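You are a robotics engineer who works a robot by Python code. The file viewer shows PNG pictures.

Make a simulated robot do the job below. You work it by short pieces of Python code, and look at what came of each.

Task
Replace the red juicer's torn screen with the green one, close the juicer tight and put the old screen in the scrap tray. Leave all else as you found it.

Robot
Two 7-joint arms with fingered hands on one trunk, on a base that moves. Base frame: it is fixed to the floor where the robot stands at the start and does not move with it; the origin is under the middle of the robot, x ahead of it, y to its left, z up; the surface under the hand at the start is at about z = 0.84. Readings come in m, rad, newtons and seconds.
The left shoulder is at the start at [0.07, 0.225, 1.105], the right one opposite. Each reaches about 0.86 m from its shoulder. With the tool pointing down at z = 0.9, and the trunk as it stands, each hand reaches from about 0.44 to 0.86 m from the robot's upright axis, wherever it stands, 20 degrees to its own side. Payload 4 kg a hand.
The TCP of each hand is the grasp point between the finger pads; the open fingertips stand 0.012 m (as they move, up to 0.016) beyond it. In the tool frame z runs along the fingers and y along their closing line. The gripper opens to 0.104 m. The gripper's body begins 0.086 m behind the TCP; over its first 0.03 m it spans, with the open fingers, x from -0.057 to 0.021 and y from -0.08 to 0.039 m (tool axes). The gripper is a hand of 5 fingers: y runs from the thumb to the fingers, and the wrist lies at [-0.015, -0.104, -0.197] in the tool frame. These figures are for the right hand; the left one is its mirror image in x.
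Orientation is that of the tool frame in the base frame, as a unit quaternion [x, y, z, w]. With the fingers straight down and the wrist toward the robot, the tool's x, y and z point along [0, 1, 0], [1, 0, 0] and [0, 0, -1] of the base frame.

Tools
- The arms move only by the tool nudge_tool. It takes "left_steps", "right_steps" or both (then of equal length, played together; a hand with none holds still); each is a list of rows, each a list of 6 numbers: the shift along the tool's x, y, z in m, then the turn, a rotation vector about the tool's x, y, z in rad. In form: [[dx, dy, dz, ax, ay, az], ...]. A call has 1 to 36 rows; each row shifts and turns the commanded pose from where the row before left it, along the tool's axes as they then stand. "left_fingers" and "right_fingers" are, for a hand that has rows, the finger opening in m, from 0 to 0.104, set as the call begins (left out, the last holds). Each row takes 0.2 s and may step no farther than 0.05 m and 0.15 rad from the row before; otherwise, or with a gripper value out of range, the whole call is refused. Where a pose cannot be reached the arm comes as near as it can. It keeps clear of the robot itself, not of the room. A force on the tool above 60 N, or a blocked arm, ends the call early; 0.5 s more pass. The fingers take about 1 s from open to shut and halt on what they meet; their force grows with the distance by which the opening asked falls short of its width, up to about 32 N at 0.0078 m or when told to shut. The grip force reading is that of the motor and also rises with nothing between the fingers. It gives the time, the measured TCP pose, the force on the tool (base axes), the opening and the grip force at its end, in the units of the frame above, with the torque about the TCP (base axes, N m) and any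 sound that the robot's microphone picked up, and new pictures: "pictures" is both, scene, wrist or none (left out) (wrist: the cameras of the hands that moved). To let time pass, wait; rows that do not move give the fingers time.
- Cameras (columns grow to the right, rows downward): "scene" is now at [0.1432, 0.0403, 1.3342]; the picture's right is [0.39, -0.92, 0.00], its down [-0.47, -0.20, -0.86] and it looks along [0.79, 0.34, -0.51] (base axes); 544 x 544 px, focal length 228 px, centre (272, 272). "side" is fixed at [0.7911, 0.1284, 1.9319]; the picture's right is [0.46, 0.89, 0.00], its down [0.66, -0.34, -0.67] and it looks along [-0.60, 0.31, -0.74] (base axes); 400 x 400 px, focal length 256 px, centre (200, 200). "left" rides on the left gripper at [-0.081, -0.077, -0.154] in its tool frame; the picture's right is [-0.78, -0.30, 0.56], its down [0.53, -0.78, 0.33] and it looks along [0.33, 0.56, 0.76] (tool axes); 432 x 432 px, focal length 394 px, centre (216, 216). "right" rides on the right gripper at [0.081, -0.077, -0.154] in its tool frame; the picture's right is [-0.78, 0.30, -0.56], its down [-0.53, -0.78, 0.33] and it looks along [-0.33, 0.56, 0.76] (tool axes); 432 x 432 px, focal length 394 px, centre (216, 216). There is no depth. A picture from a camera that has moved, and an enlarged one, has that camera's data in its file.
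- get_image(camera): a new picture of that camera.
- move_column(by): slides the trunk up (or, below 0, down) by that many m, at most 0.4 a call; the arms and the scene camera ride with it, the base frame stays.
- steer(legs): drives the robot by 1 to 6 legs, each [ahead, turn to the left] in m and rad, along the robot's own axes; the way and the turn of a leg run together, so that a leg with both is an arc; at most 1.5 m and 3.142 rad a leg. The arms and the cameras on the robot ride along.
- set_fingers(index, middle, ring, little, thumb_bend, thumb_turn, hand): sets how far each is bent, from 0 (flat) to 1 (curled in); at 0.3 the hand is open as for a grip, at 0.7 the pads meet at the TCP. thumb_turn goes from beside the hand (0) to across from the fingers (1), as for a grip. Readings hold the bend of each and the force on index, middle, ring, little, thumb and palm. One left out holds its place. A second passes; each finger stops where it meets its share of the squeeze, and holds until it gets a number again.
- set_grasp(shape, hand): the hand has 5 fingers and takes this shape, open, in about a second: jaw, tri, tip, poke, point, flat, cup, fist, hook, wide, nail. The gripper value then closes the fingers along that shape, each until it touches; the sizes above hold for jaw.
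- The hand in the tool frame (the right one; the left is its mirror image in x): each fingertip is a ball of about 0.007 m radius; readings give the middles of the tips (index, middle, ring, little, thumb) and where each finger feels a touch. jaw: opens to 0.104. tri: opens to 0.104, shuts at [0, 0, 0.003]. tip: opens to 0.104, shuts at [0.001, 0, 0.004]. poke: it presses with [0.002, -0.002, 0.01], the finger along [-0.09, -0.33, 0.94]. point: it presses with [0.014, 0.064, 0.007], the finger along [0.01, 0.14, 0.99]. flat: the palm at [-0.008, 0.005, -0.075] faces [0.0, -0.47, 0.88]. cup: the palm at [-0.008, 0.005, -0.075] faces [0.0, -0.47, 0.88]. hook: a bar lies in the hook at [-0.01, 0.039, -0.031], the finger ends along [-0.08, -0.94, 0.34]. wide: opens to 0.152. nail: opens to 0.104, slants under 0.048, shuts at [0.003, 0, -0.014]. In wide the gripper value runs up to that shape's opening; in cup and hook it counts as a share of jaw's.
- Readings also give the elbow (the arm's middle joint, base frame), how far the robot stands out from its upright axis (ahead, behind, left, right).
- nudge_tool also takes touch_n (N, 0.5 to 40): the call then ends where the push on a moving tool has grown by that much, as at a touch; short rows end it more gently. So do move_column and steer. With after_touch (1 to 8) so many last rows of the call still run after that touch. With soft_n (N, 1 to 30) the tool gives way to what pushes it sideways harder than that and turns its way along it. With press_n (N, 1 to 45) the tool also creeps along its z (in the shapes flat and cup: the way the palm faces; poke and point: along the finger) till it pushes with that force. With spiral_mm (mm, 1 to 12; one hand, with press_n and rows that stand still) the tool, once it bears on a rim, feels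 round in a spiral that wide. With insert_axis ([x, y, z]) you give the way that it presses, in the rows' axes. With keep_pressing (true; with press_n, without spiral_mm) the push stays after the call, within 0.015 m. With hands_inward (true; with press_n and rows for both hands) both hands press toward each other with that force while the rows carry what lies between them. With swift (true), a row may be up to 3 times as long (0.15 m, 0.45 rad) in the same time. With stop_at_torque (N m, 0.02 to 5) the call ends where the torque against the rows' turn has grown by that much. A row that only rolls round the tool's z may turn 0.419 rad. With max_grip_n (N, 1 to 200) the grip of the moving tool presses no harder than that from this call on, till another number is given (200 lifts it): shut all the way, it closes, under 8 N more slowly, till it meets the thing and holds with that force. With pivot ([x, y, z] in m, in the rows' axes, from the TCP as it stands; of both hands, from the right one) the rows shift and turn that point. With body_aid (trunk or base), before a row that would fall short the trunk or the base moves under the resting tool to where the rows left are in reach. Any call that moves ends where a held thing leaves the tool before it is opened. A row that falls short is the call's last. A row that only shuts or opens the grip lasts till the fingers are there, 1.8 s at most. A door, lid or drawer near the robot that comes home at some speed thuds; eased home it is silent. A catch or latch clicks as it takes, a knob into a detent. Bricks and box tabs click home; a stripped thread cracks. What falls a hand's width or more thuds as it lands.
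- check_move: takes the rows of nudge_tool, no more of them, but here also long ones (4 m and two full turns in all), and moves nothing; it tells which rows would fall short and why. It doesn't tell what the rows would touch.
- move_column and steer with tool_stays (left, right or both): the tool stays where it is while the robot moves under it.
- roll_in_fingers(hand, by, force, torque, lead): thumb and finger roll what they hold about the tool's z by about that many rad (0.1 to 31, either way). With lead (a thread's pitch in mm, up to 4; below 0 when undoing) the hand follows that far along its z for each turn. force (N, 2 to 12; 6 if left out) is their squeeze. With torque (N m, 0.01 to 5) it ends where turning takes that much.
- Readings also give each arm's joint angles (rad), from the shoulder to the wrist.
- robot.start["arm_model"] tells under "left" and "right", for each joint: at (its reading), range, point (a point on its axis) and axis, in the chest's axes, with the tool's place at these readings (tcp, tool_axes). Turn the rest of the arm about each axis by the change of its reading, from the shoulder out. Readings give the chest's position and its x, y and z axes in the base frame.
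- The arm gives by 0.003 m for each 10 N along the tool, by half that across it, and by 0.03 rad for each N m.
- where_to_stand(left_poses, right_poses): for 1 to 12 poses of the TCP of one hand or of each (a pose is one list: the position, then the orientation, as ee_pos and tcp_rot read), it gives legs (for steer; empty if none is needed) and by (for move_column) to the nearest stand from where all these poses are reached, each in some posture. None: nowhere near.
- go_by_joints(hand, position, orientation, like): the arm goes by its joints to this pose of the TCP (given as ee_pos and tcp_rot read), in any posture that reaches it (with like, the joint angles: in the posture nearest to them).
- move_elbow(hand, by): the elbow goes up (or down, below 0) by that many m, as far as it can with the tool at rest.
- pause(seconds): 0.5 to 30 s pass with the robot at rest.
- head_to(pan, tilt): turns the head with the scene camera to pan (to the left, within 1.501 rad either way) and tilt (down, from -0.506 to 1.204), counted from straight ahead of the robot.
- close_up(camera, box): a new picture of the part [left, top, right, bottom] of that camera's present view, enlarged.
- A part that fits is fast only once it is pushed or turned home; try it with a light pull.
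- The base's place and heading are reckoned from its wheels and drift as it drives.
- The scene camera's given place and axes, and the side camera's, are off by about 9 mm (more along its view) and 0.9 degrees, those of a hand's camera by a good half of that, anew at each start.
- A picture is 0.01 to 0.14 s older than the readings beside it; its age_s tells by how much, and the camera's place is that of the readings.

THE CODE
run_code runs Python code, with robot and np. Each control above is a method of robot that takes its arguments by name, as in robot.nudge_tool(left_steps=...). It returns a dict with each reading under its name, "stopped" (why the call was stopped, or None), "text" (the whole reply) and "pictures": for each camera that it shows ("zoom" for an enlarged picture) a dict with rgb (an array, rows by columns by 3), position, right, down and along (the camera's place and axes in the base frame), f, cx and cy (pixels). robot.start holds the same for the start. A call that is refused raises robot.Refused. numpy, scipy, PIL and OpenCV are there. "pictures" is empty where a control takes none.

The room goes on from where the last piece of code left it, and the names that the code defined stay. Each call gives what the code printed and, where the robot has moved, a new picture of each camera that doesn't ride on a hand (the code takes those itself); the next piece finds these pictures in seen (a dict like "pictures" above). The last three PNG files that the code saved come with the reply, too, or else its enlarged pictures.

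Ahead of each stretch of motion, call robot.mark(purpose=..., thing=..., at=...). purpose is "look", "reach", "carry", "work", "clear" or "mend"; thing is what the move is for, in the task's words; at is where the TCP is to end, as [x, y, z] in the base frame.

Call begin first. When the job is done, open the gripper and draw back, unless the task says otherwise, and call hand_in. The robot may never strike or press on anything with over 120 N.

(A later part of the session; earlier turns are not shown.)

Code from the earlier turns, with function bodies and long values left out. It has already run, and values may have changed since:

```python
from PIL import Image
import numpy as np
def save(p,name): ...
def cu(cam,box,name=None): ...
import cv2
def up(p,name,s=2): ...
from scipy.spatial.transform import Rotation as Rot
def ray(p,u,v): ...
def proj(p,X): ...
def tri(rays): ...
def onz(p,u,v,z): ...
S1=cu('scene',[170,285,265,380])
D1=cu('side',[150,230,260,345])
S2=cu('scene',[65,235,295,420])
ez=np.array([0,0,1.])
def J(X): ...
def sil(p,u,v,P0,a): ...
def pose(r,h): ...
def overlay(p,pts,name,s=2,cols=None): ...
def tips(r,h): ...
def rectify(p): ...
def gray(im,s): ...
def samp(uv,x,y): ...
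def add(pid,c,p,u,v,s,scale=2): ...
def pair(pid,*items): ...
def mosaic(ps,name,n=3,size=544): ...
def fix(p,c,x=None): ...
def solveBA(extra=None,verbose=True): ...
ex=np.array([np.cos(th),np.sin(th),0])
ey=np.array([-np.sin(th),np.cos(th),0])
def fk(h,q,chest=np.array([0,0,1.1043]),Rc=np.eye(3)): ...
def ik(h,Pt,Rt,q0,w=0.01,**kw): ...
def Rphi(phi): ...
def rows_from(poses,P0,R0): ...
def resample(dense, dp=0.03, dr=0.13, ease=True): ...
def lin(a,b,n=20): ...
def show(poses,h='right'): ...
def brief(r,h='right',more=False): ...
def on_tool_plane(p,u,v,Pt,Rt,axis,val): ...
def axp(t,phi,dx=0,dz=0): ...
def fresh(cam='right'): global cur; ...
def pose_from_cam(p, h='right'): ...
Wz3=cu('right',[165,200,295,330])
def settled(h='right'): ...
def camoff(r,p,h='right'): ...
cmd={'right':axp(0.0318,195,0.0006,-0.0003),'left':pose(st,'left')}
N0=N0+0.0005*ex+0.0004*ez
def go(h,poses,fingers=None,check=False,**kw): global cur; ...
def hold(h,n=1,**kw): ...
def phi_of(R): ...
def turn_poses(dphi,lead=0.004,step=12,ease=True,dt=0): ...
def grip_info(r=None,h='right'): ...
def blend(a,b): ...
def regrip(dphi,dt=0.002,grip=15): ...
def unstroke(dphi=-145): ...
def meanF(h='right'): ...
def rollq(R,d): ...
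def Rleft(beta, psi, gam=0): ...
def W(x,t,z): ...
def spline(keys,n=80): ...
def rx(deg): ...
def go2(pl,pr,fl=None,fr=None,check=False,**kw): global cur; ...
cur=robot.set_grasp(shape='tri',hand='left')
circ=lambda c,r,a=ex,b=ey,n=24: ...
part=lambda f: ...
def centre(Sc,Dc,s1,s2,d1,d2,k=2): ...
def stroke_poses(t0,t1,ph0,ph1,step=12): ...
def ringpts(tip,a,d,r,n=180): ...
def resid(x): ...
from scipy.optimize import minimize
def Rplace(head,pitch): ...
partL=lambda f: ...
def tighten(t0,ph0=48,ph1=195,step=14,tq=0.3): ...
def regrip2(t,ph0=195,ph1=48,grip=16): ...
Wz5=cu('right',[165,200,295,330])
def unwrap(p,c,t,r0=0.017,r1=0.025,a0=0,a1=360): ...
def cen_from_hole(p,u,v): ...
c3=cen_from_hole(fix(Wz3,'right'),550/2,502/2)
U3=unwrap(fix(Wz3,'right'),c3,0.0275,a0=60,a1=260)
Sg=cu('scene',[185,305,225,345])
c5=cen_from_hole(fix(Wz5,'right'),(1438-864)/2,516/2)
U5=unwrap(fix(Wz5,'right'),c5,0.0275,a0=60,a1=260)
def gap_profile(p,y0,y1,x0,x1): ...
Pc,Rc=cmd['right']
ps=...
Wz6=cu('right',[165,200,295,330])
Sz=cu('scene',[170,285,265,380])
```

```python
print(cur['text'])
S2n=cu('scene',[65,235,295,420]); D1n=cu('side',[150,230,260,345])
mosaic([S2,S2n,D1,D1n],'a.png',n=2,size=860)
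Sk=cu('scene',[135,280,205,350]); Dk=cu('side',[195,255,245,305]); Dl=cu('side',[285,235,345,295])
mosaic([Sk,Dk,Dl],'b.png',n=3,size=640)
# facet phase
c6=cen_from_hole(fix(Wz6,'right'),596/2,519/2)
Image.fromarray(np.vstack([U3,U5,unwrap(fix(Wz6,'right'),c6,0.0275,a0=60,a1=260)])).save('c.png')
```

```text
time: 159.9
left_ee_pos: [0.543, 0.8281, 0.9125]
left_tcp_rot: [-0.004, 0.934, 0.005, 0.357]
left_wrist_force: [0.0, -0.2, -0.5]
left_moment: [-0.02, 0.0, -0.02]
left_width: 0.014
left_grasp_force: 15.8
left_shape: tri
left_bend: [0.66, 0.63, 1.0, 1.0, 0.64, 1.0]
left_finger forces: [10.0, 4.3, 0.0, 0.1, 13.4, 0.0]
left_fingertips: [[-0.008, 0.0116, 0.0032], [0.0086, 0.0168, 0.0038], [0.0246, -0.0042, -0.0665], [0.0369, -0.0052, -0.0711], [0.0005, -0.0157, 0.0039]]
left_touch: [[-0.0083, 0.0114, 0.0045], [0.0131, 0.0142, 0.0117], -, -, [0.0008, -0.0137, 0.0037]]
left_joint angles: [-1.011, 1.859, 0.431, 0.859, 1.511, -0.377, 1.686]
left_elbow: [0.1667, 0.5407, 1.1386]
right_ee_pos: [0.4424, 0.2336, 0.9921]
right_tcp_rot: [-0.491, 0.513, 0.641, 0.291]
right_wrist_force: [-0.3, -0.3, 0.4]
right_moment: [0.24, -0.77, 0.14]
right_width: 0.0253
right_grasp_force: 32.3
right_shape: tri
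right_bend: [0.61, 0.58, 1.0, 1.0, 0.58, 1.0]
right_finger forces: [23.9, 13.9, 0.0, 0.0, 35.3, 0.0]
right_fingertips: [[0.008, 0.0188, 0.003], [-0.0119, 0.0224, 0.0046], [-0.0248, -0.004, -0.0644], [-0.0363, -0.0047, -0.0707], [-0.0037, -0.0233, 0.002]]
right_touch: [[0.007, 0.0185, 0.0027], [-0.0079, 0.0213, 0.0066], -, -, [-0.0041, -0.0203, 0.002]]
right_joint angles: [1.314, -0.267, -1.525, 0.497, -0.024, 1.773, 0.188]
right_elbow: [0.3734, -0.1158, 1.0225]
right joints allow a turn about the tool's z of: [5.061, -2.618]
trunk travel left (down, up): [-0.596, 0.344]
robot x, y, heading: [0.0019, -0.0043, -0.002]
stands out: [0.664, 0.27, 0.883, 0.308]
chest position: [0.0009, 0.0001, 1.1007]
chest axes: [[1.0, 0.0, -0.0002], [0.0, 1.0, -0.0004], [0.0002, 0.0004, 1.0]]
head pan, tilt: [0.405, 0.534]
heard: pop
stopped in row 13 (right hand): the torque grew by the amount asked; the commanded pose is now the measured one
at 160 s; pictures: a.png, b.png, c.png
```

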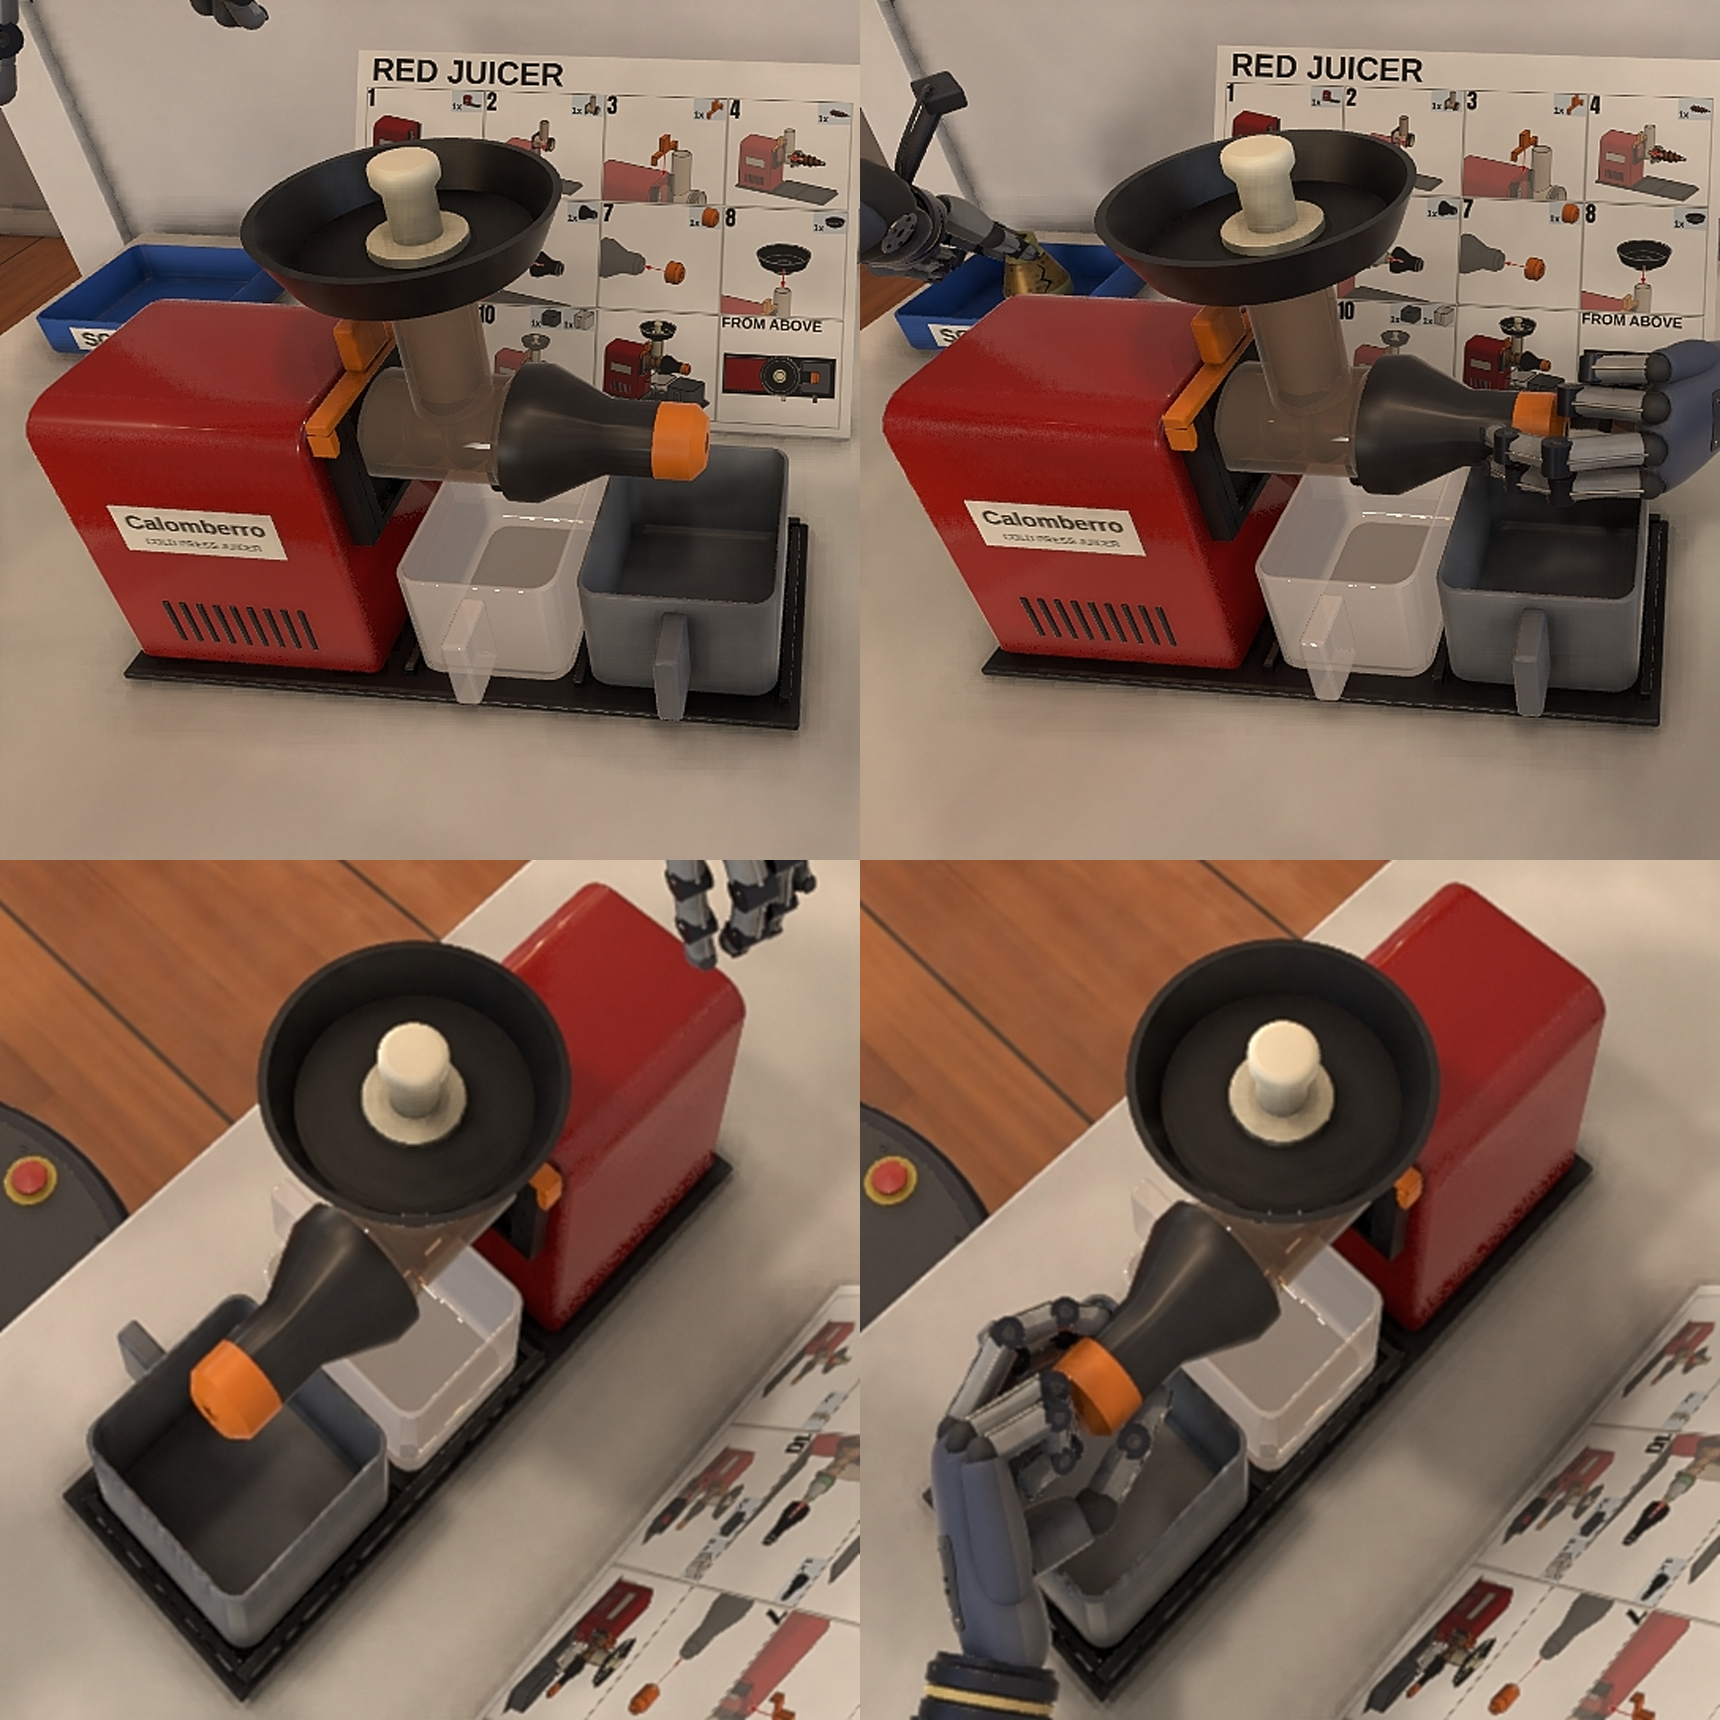

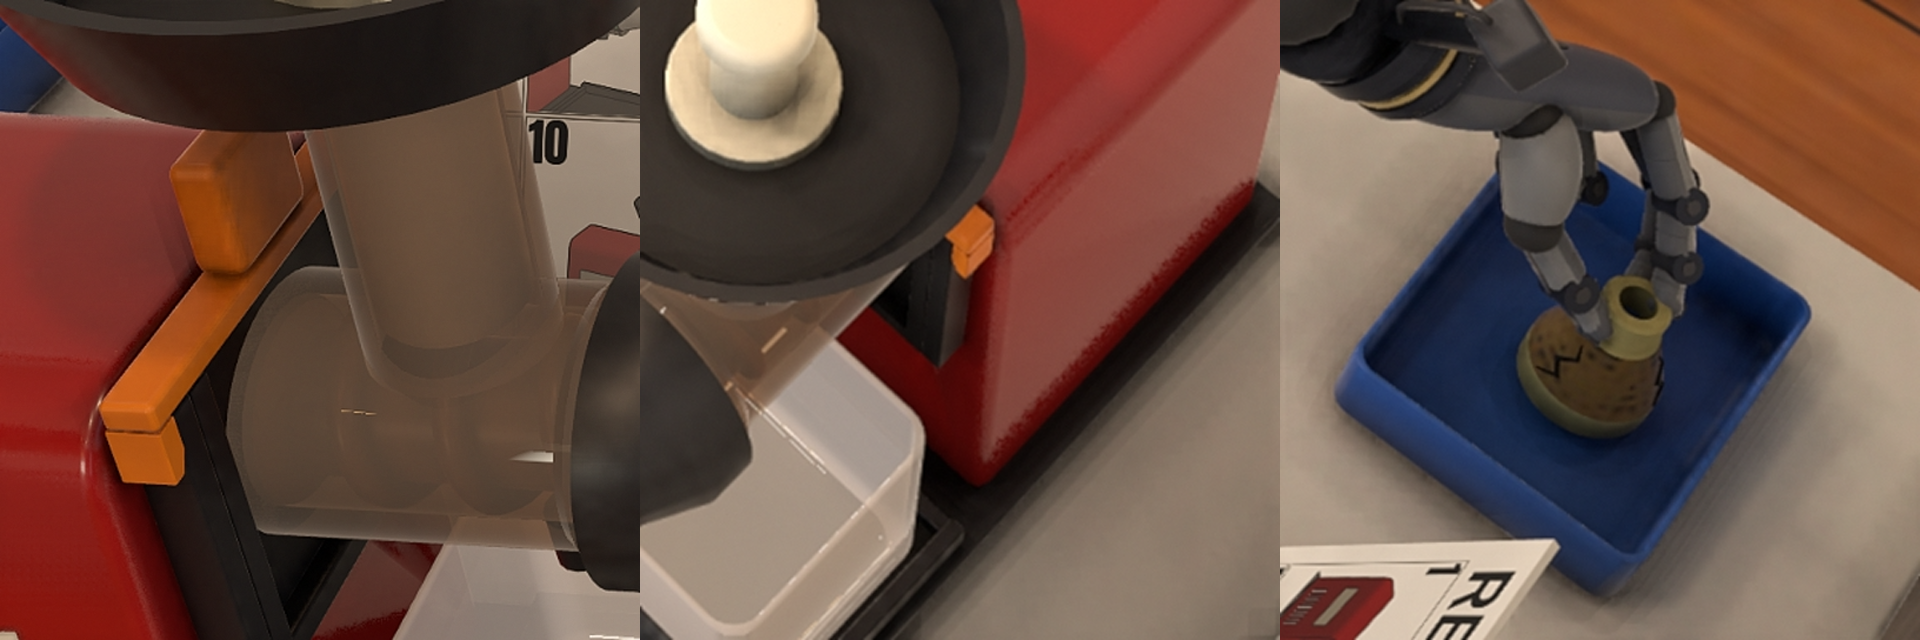

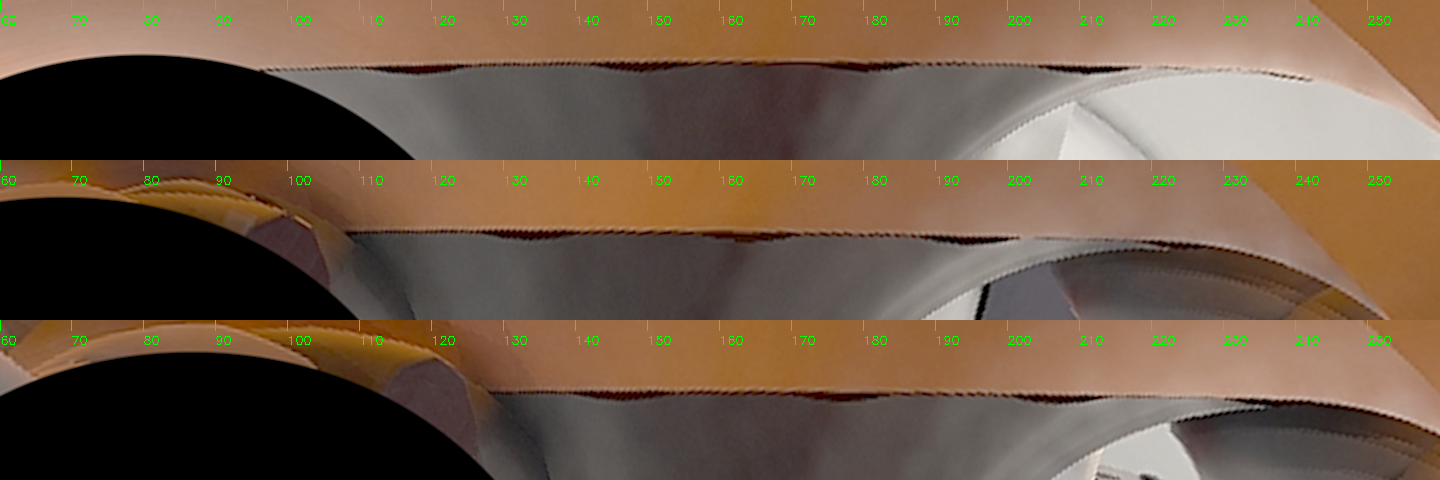

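```python
def crop(im,x0,y0,x1,y1,size=600): return cv2.resize(np.asarray(im).astype(np.uint8)[y0:y1,x0:x1],(size,size),interpolation=cv2.INTER_CUBIC)
def reproj(p_src,p_dst,plane_pt,n,box,size=600):
    # view of p_src warped onto a plane patch as seen in p_dst's box
    x0,y0,x1,y1=box; u,v=np.meshgrid(np.linspace(x0,x1,size),np.linspace(y0,y1,size))
    d=np.array(p_dst['along'])+((u-p_dst['cx'])/p_dst['f'])[...,None]*np.array(p_dst['right'])+((v-p_dst['cy'])/p_dst['f'])[...,None]*np.array(p_dst['down'])
    o=np.array(p_dst['position']); X=o+d*(((plane_pt-o)@n)/(d@n))[...,None]
    uv=proj(p_src,X.reshape(-1,3)).reshape(size,size,2).astype(np.float32)
    return cv2.remap(np.asarray(p_src['rgb']).astype(np.uint8),uv[...,0]-.5,uv[...,1]-.5,cv2.INTER_CUBIC)
box=(175,190,275,290); pp=W(-0.05,0.19,1.03); n_=np.array(S2['along'])
A_=reproj(S2,S2,pp,n_,box); B_=reproj(S2n,S2,pp,n_,box)
C_=crop(D1['rgb'],225,120,285,180); D_=crop(D1n['rgb'],225,120,285,180)
bl=lambda a,b: blend({'rgb':a},{'rgb':b})
mosaic([A_,B_,bl(A_,B_),C_,D_,bl(C_,D_)],'a.png',n=3,size=600)
Sn=cu('scene',[228,305,268,345]); Dn=cu('side',[162,282,198,318]); mosaic([Sn,Dn],'b.png',n=2,size=800)
```

```text
at 160 s; pictures: a.png, b.png
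```

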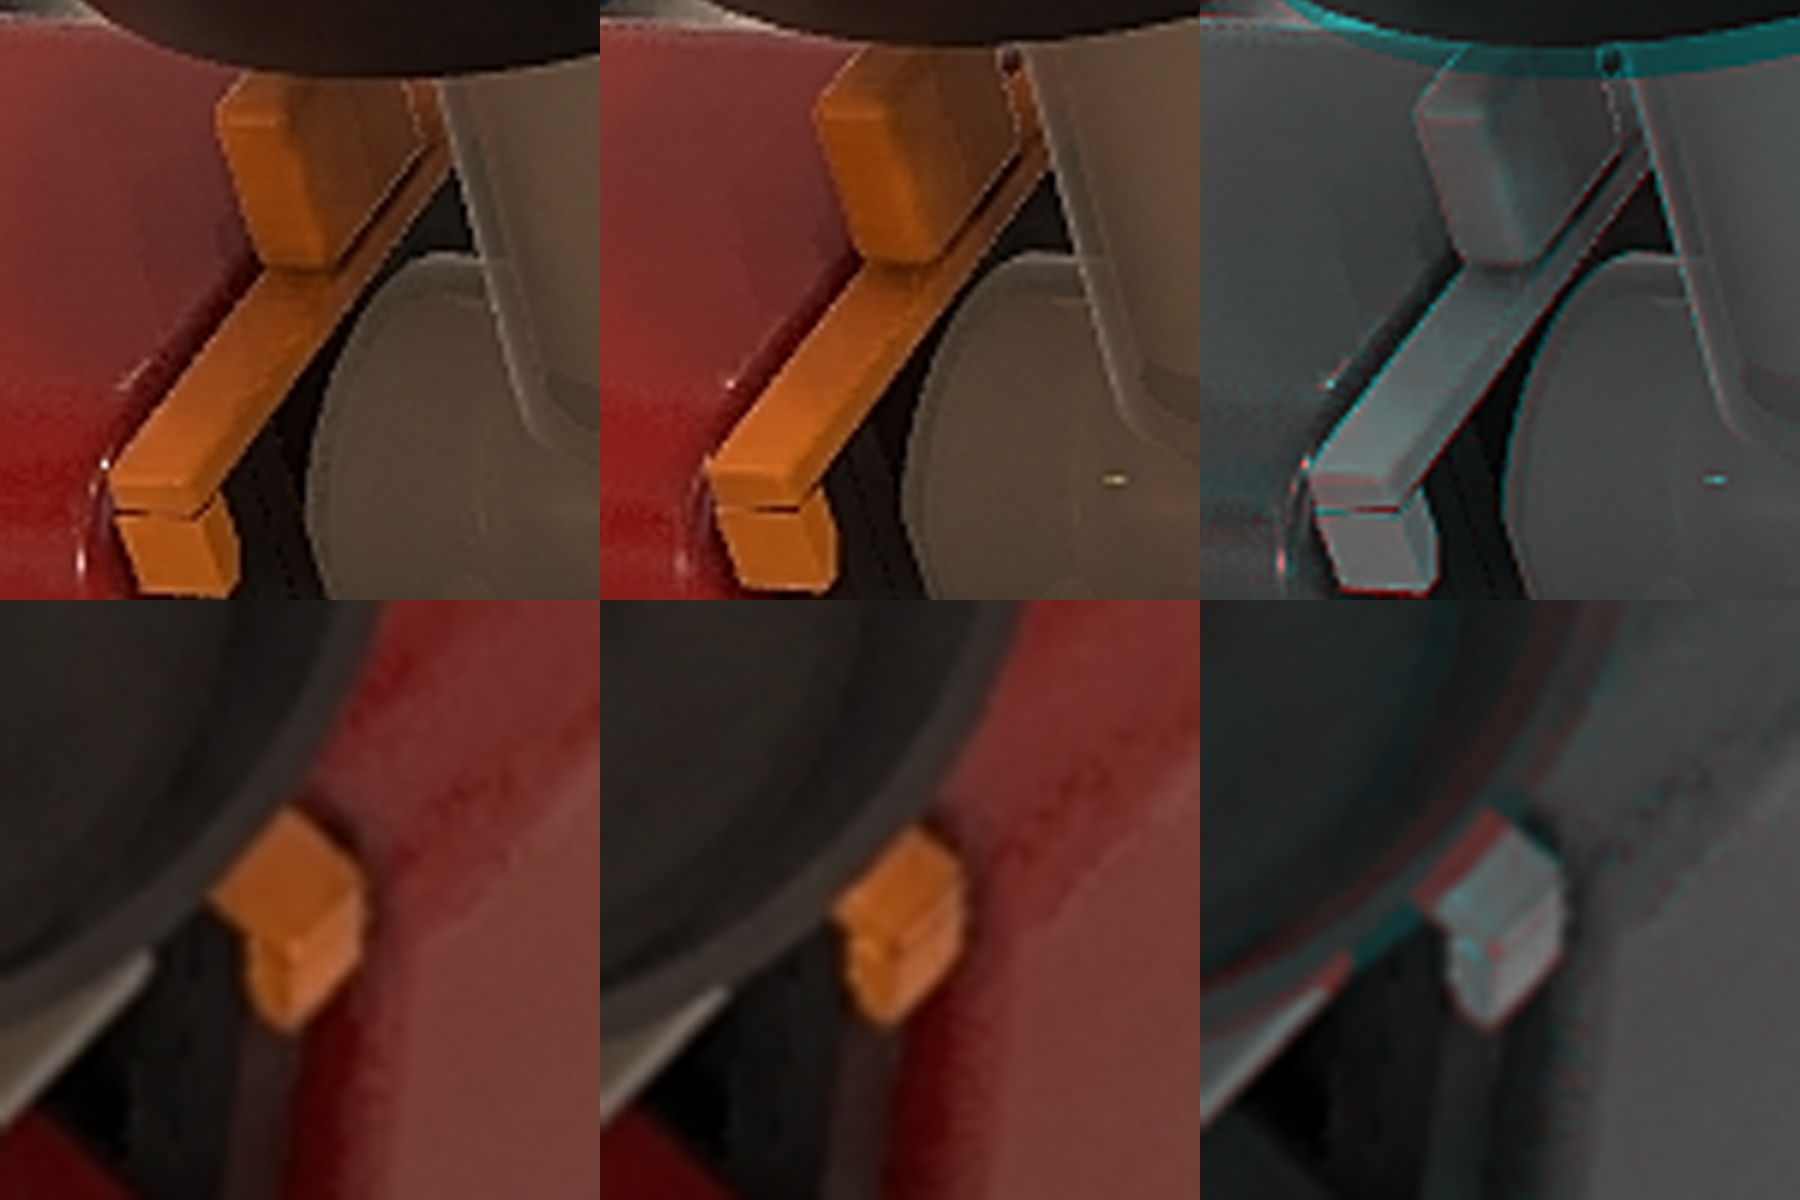

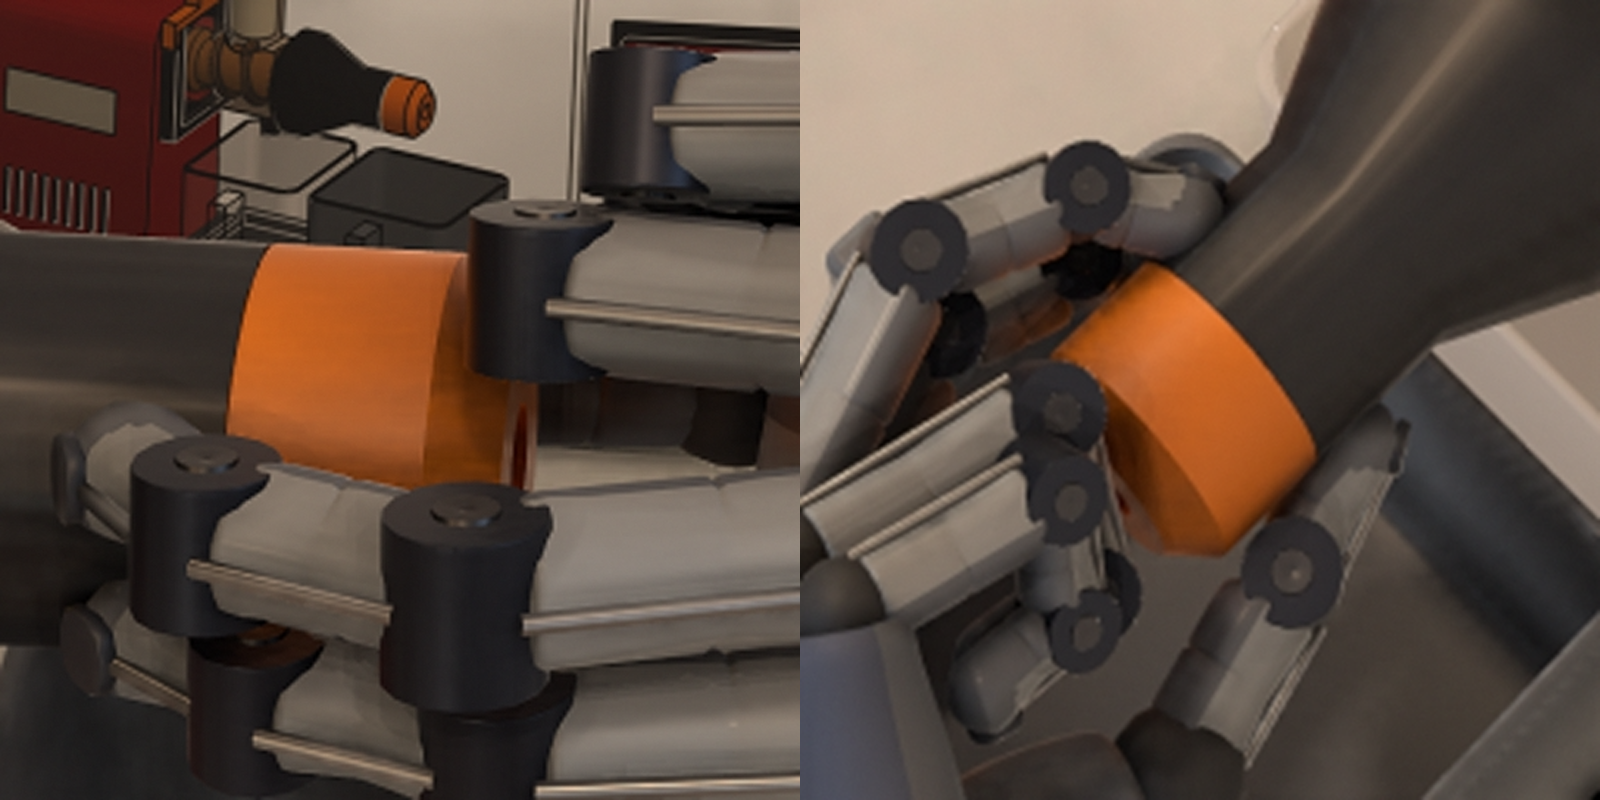

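```python
KB=[138,295,178,335]; DB=[205,258,235,288]
Kload=cu('scene',[125,285,215,375]); Dload=cu('side',[190,243,256,309]); Dload0=D1n; Sload0=S2n
Pc,Rc=cmd['right']
ps=[(Pc,Rot.from_rotvec(ey*np.radians(d)).as_matrix()@Rc) for d in (-1.5,-3,-4.5,-4.5,-4.5)]
go('right',ps); grip_info()
Kmid=cu('scene',[125,285,215,375]); Dmid=cu('side',[190,243,256,309])
hold('right',fingers=0.054)
Kfree=cu('scene',[125,285,215,375]); Dfree=cu('side',[190,243,256,309]); S2f=cu('scene',[65,235,295,420]); D1f=cu('side',[150,230,260,345])
cs=[crop(k['rgb'],90,60,310,280) for k in(Kload,Kmid,Kfree)]
mosaic(cs+[bl(cs[0],cs[1]),bl(cs[1],cs[2]),bl(cs[0],cs[2])],'a.png',n=3,size=600)
A_=reproj(S2,S2,pp,n_,box); B_=reproj(S2f,S2,pp,n_,box); C_=crop(D1['rgb'],225,120,285,180); D_=crop(D1f['rgb'],225,120,285,180)
mosaic([A_,B_,bl(A_,B_),C_,D_,bl(C_,D_)],'b.png',n=3,size=600)
```

```text
right t 161.1 stop None | J [-0.0001  0.031   0.9927] F_J [-0.1  0.   0.1] M_J [-0.01 -0.59  0.07] w 0.0251 g 31.6 ff [22.0, 14.1, 0.0, 0.0, 32.9, 0.0]
    ["right joints allow a turn about the tool's z of: [5.061, -2.443]"]
   phi 197.9 ['right_mean force: [0.92, -0.21, -0.01]', 'right_touch: [[0.0075, 0.0181, 0.003], [-0.0076, 0.0198, 0.0088], -, -, [-0.0008, -0.0201, 0.0025]]']
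right t 162.6 stop None | J [0.0002 0.0312 0.9931] F_J [ 0.7  0.3 -0.3] M_J [ 0.01 -0.03 -0.02] w 0.0543 g 0.0 ff [0.0, 0.1, 0.0, 0.1, 0.0, 0.0]
    ["right joints allow a turn about the tool's z of: [5.061, -2.443]"]
at 163 s; pictures: scene, side, a.png, b.png
```

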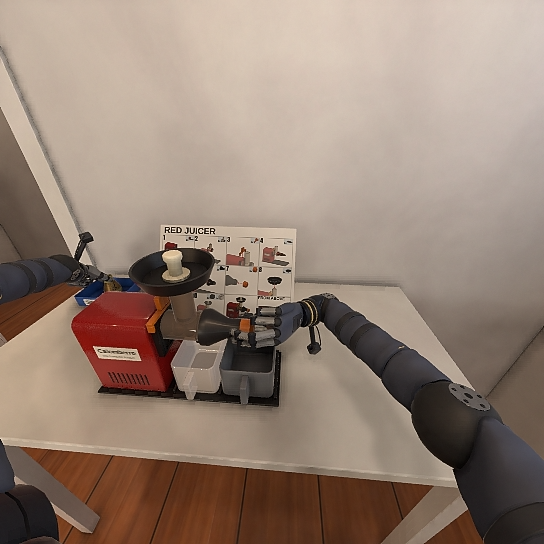

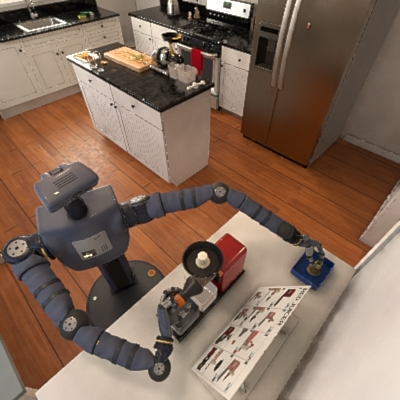

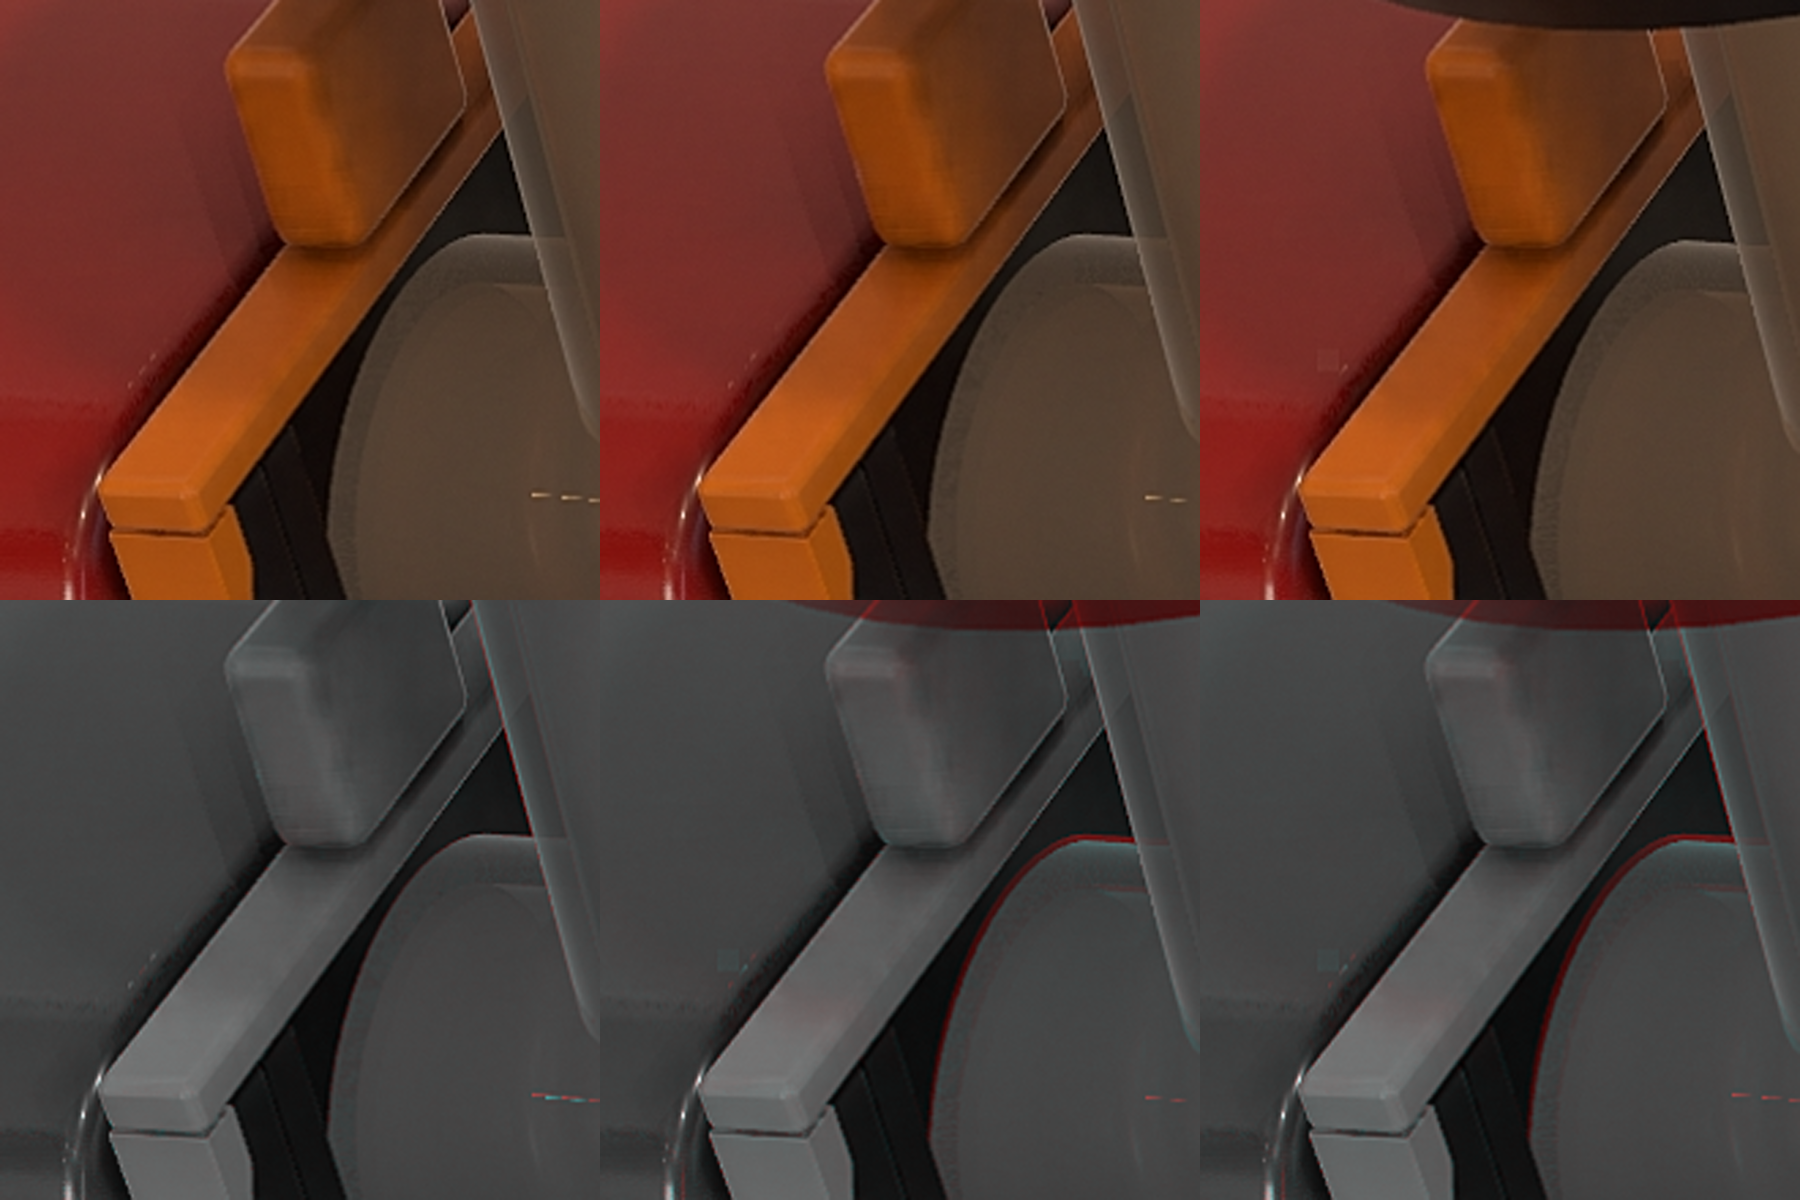

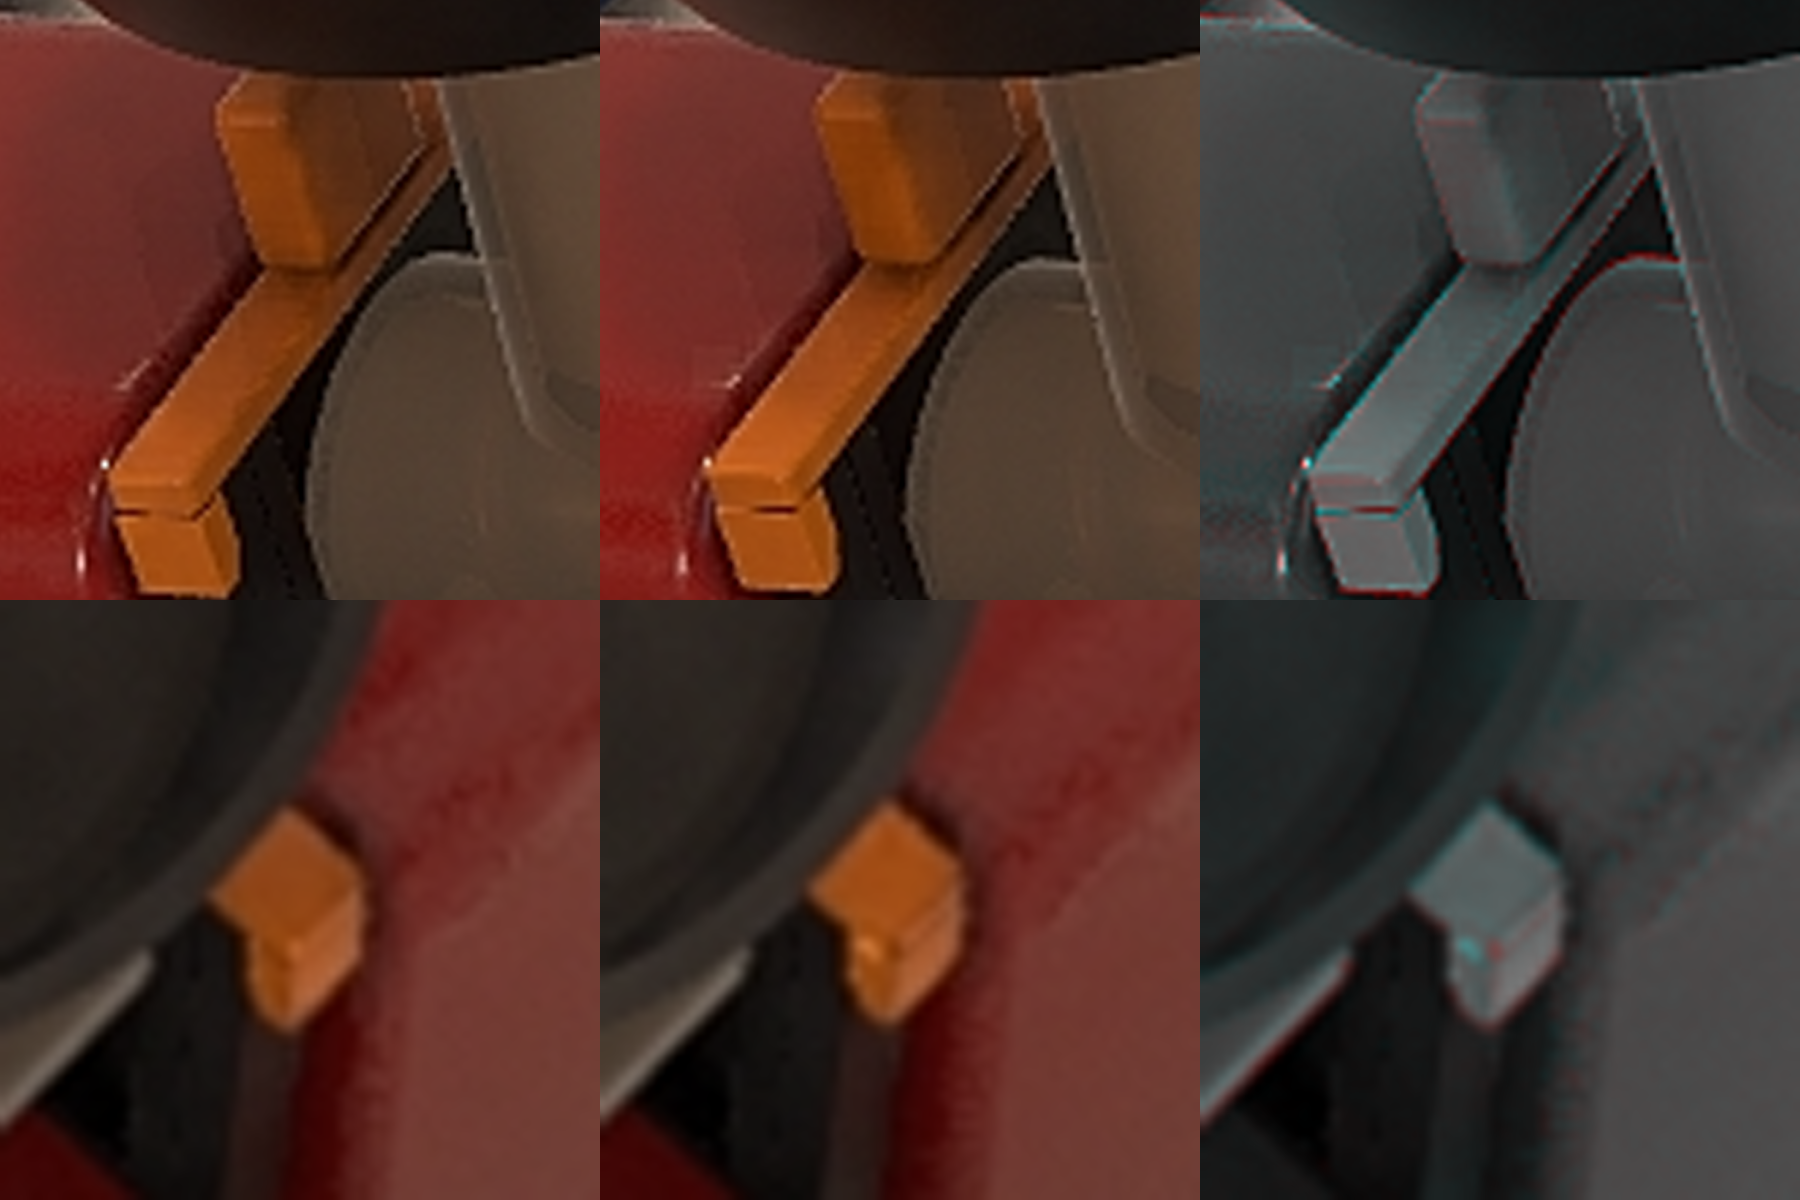

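```python
import os,glob
def shift(a,b,x,y,h=9,ch=None):
    f=lambda im: cv2.GaussianBlur(np.asarray(im).astype(np.float32)[...,0],(0,0),0.8)
    A,B=f(a)[y-h:y+h+1,x-h:x+h+1],f(b)
    def r(s): 
        Bp=cv2.getRectSubPix(B,(2*h+1,2*h+1),(x+float(s[0]),y+float(s[1]))); Bp=(Bp-Bp.mean())/Bp.std(); return np.sum((Bp-(A-A.mean())/A.std())**2)
    return np.round(minimize(r,[0.1,0.1],method='Nelder-Mead',options=dict(initial_simplex=[[0,0],[.7,0],[0,.7]])).x,2)
for nm,(x,y) in dict(clip_far=(256,156),motor_top=(278,14),motor_r=(343,70),plate_fl=(337,144),plate_fr=(114,385),motor_bot=(257,215),cup=(240,208),sheet=(372,222),pusher=(192,90)).items():
    print(nm,shift(D1['rgb'],D1f['rgb'],x,y,h=7 if 'clip' in nm else 9))
fs=sorted(glob.glob('*')); print(len(fs),fs[:12],fs[-8:])
```

```text
clip_far [-0.16 -0.5 ]
motor_top [-0.1   0.02]
motor_r [ 0.02 -0.08]
plate_fl [0.05 0.02]
plate_fr [-0.23  0.11]
motor_bot [ 0.17 -0.11]
cup [0.01 0.01]
sheet [-0.    0.01]
pusher [-0.74  2.47]
6 ['a.png', 'b.png', 'c.png', 'now.json', 'pics', 'printed.txt'] ['a.png', 'b.png', 'c.png', 'now.json', 'pics', 'printed.txt']
at 163 s; pictures: none, as the robot has not moved
```

```python
fs=sorted(glob.glob('pics/*')); print(len(fs)); print([os.path.basename(f) for f in fs][:400])
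```

```text
436
['000_left.json', '000_left.png', '000_right.json', '000_right.png', '000_scene.json', '000_scene.png', '000_side.json', '000_side.png', '001_scene.json', '001_scene.png', '001_side.json', '001_side.png', '002_zoom.json', '002_zoom.png', '003_zoom.json', '003_zoom.png', '004_zoom.json', '004_zoom.png', '005_zoom.json', '005_zoom.png', '006_right.json', '006_right.png', '007_left.json', '007_left.png', '008_zoom.json', '008_zoom.png', '009_zoom.json', '009_zoom.png', '010_zoom.json', '010_zoom.png', '011_zoom.json', '011_zoom.png', '012_zoom.json', '012_zoom.png', '013_zoom.json', '013_zoom.png', '014_zoom.json', '014_zoom.png', '015_zoom.json', '015_zoom.png', '016_zoom.json', '016_zoom.png', '017_zoom.json', '017_zoom.png', '018_zoom.json', '018_zoom.png', '019_zoom.json', '019_zoom.png', '020_zoom.json', '020_zoom.png', '021_zoom.json', '021_zoom.png', '022_zoom.json', '022_zoom.png', '023_zoom.json', '023_zoom.png', '024_zoom.json', '024_zoom.png', '025_zoom.json', '025_zoom.png', '026_zoom.json', '026_zoom.png', '027_zoom.json', '027_zoom.png', '028_zoom.json', '028_zoom.png', '029_zoom.json', '029_zoom.png', '030_zoom.json', '030_zoom.png', '031_zoom.json', '031_zoom.png', '032_zoom.json', '032_zoom.png', '033_zoom.json', '033_zoom.png', '034_zoom.json', '034_zoom.png', '035_zoom.json', '035_zoom.png', '036_zoom.json', '036_zoom.png', '037_zoom.json', '037_zoom.png', '038_zoom.json', '038_zoom.png', '039_zoom.json', '039_zoom.png', '041_scene.json', '041_scene.png', '041_side.json', '041_side.png', '043_right.json', '043_right.png', '044_scene.json', '044_scene.png', '044_side.json', '044_side.png', '045_zoom.json', '045_zoom.png', '046_zoom.json', '046_zoom.png', '047_right.json', '047_right.png', '048_scene.json', '048_scene.png', '048_side.json',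 '048_side.png', '049_zoom.json', '049_zoom.png', '050_zoom.json', '050_zoom.png', '051_zoom.json', '051_zoom.png', '052_zoom.json', '052_zoom.png', '054_zoom.json', '054_zoom.png', '055_zoom.json', '055_zoom.png', '056_right.json', '056_right.png', '057_scene.json', '057_scene.png', '057_side.json', '057_side.png', '058_right.json', '058_right.png', '059_zoom.json', '059_zoom.png', '061_right.json', '061_right.png', '062_zoom.json', '062_zoom.png', '063_zoom.json', '063_zoom.png', '064_scene.json', '064_scene.png', '064_side.json', '064_side.png', '065_right.json', '065_right.png', '067_zoom.json', '067_zoom.png', '068_zoom.json', '068_zoom.png', '069_scene.json', '069_scene.png', '069_side.json', '069_side.png', '070_zoom.json', '070_zoom.png', '071_zoom.json', '071_zoom.png', '072_zoom.json', '072_zoom.png', '074_zoom.json', '074_zoom.png', '075_zoom.json', '075_zoom.png', '076_zoom.json', '076_zoom.png', '077_scene.json', '077_scene.png', '077_side.json', '077_side.png', '078_zoom.json', '078_zoom.png', '080_scene.json', '080_scene.png', '080_side.json', '080_side.png', '082_scene.json', '082_scene.png', '082_side.json', '082_side.png', '086_zoom.json', '086_zoom.png', '087_scene.json', '087_scene.png', '087_side.json', '087_side.png', '094_zoom.json', '094_zoom.png', '095_scene.json', '095_scene.png', '095_side.json', '095_side.png', '102_zoom.json', '102_zoom.png', '103_scene.json', '103_scene.png', '103_side.json', '103_side.png', '104_zoom.json', '104_zoom.png', '106_zoom.json', '106_zoom.png', '107_zoom.json', '107_zoom.png', '108_zoom.json', '108_zoom.png', '109_scene.json', '109_scene.png', '109_side.json', '109_side.png', '111_scene.json', '111_scene.png', '111_side.json', '111_side.png', '114_zoom.json', '114_zoom.png', '115_zoom.json', '115_zoom.png', '116_scene.json',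 '116_scene.png', '116_side.json', '116_side.png', '118_scene.json', '118_scene.png', '118_side.json', '118_side.png', '122_left.json', '122_left.png', '123_right.json', '123_right.png', '124_zoom.json', '124_zoom.png', '125_scene.json', '125_scene.png', '125_side.json', '125_side.png', '126_zoom.json', '126_zoom.png', '129_zoom.json', '129_zoom.png', '130_zoom.json', '130_zoom.png', '131_zoom.json', '131_zoom.png', '132_scene.json', '132_scene.png', '132_side.json', '132_side.png', '134_left.json', '134_left.png', '135_zoom.json', '135_zoom.png', '136_zoom.json', '136_zoom.png', '137_scene.json', '137_scene.png', '137_side.json', '137_side.png', '139_scene.json', '139_scene.png', '139_side.json', '139_side.png', '141_zoom.json', '141_zoom.png', '142_zoom.json', '142_zoom.png', '143_zoom.json', '143_zoom.png', '144_scene.json', '144_scene.png', '144_side.json', '144_side.png', '147_zoom.json', '147_zoom.png', '148_zoom.json', '148_zoom.png', '149_zoom.json', '149_zoom.png', '150_scene.json', '150_scene.png', '150_side.json', '150_side.png', '152_zoom.json', '152_zoom.png', '153_zoom.json', '153_zoom.png', '154_zoom.json', '154_zoom.png', '155_scene.json', '155_scene.png', '155_side.json', '155_side.png', '156_zoom.json', '156_zoom.png', '159_zoom.json', '159_zoom.png', '160_zoom.json', '160_zoom.png', '161_zoom.json', '161_zoom.png', '162_scene.json', '162_scene.png', '162_side.json', '162_side.png', '163_right.json', '163_right.png', '166_zoom.json', '166_zoom.png', '168_zoom.json', '168_zoom.png', '169_zoom.json', '169_zoom.png', '170_zoom.json', '170_zoom.png', '171_scene.json', '171_scene.png', '171_side.json', '171_side.png', '173_zoom.json', '173_zoom.png', '174_zoom.json', '174_zoom.png', '175_scene.json', '175_scene.png', '175_side.json', '175_side.png', '176_zoom.json',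 '176_zoom.png', '178_zoom.json', '178_zoom.png', '179_zoom.json', '179_zoom.png', '180_scene.json', '180_scene.png', '180_side.json', '180_side.png', '182_zoom.json', '182_zoom.png', '183_zoom.json', '183_zoom.png', '184_scene.json', '184_scene.png', '184_side.json', '184_side.png', '186_zoom.json', '186_zoom.png', '187_zoom.json', '187_zoom.png', '188_zoom.json', '188_zoom.png', '189_scene.json', '189_scene.png', '189_side.json', '189_side.png', '192_scene.json', '192_scene.png', '192_side.json', '192_side.png', '195_left.json', '195_left.png', '196_zoom.json', '196_zoom.png', '197_zoom.json', '197_zoom.png', '198_scene.json', '198_scene.png', '198_side.json', '198_side.png', '201_zoom.json', '201_zoom.png', '202_zoom.json', '202_zoom.png', '203_scene.json', '203_scene.png', '203_side.json', '203_side.png', '210_zoom.json', '210_zoom.png', '211_zoom.json', '211_zoom.png', '212_scene.json', '212_scene.png', '212_side.json', '212_side.png', '216_zoom.json', '216_zoom.png', '217_zoom.json', '217_zoom.png', '218_scene.json', '218_scene.png', '218_side.json', '218_side.png', '219_zoom.json', '219_zoom.png', '220_zoom.json', '220_zoom.png', '221_zoom.json', '221_zoom.png', '223_zoom.json', '223_zoom.png', '224_zoom.json', '224_zoom.png', '225_scene.json', '225_scene.png']
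at 163 s; pictures: none, as the robot has not moved
```

```python
import json
def load(f):
    p=json.load(open(f[:-4]+'.json')); p['rgb']=np.array(Image.open(f).convert('RGB')); return p
print(json.load(open('pics/004_zoom.json')))
Xc=ray(D1,256,156); Xc=Xc[0]+Xc[1]*0.97
for f in sorted(glob.glob('pics/*_zoom.png')):
    p=load(f)
    if np.linalg.norm(np.array(p['position'])-np.array(D1['position']))>0.01: continue
    u,v=proj(p,Xc)[0]; m=12*p['f']/D1['f']
    if not(m<u<400-m and m<v<400-m): continue
    s=p['f']/D1['f']
    M=np.array([[s,0,(p['cx']-0.5)-s*(D1['cx']-0.5)],[0,s,(p['cy']-0.5)-s*(D1['cy']-0.5)]])
    im=cv2.warpAffine(p['rgb'],M,(400,400),flags=cv2.INTER_CUBIC|cv2.WARP_INVERSE_MAP)
    print(os.path.basename(f),round(p['f']),'clip',shift(D1['rgb'],im,257,158,h=5),'motor bottom',shift(D1['rgb'],im,257,212,h=7))
```

```text
{'position': [0.7911, 0.1284, 1.9319], 'right': [0.4561, 0.8899, 0.0], 'down': [0.6607, -0.3386, -0.67], 'along': [-0.5962, 0.3056, -0.7424], 'f': 759.0, 'cx': 44.4, 'cy': -192.6, 'age_s': 0.087}
004_zoom.png 759 clip [-0.25  0.2 ] motor bottom [-0.14 -0.18]
013_zoom.png 891 clip [ 0.01 -0.02] motor bottom [-0.03 -0.01]
015_zoom.png 891 clip [0. 0.] motor bottom [0. 0.]
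022_zoom.png 759 clip [-0.25  0.22] motor bottom [-0.12 -0.17]
071_zoom.png 891 clip [-0.14 -0.01] motor bottom [ 0.15 -0.  ]
124_zoom.png 932 clip [0.16 0.18] motor bottom [-0.36 -0.27]
131_zoom.png 1281 clip [-0.18  0.18] motor bottom [ 0.05 -0.16]
136_zoom.png 1281 clip [-0.25  0.16] motor bottom [ 0.21 -0.16]
227_zoom.png 891 clip [-0.12 -0.4 ] motor bottom [0.05 0.1 ]
229_zoom.png 2049 clip [-0.52 -0.51] motor bottom [-0.27 -0.24]
234_zoom.png 1553 clip [-0.4  -0.55] motor bottom [ 0.07 -0.33]
237_zoom.png 1553 clip [-0.4  -0.54] motor bottom [ 0.04 -0.29]
240_zoom.png 1553 clip [-0.44 -0.51] motor bottom [ 0.04 -0.27]
242_zoom.png 891 clip [-0.11 -0.46] motor bottom [0.11 0.04]
at 163 s; pictures: none, as the robot has not moved
```

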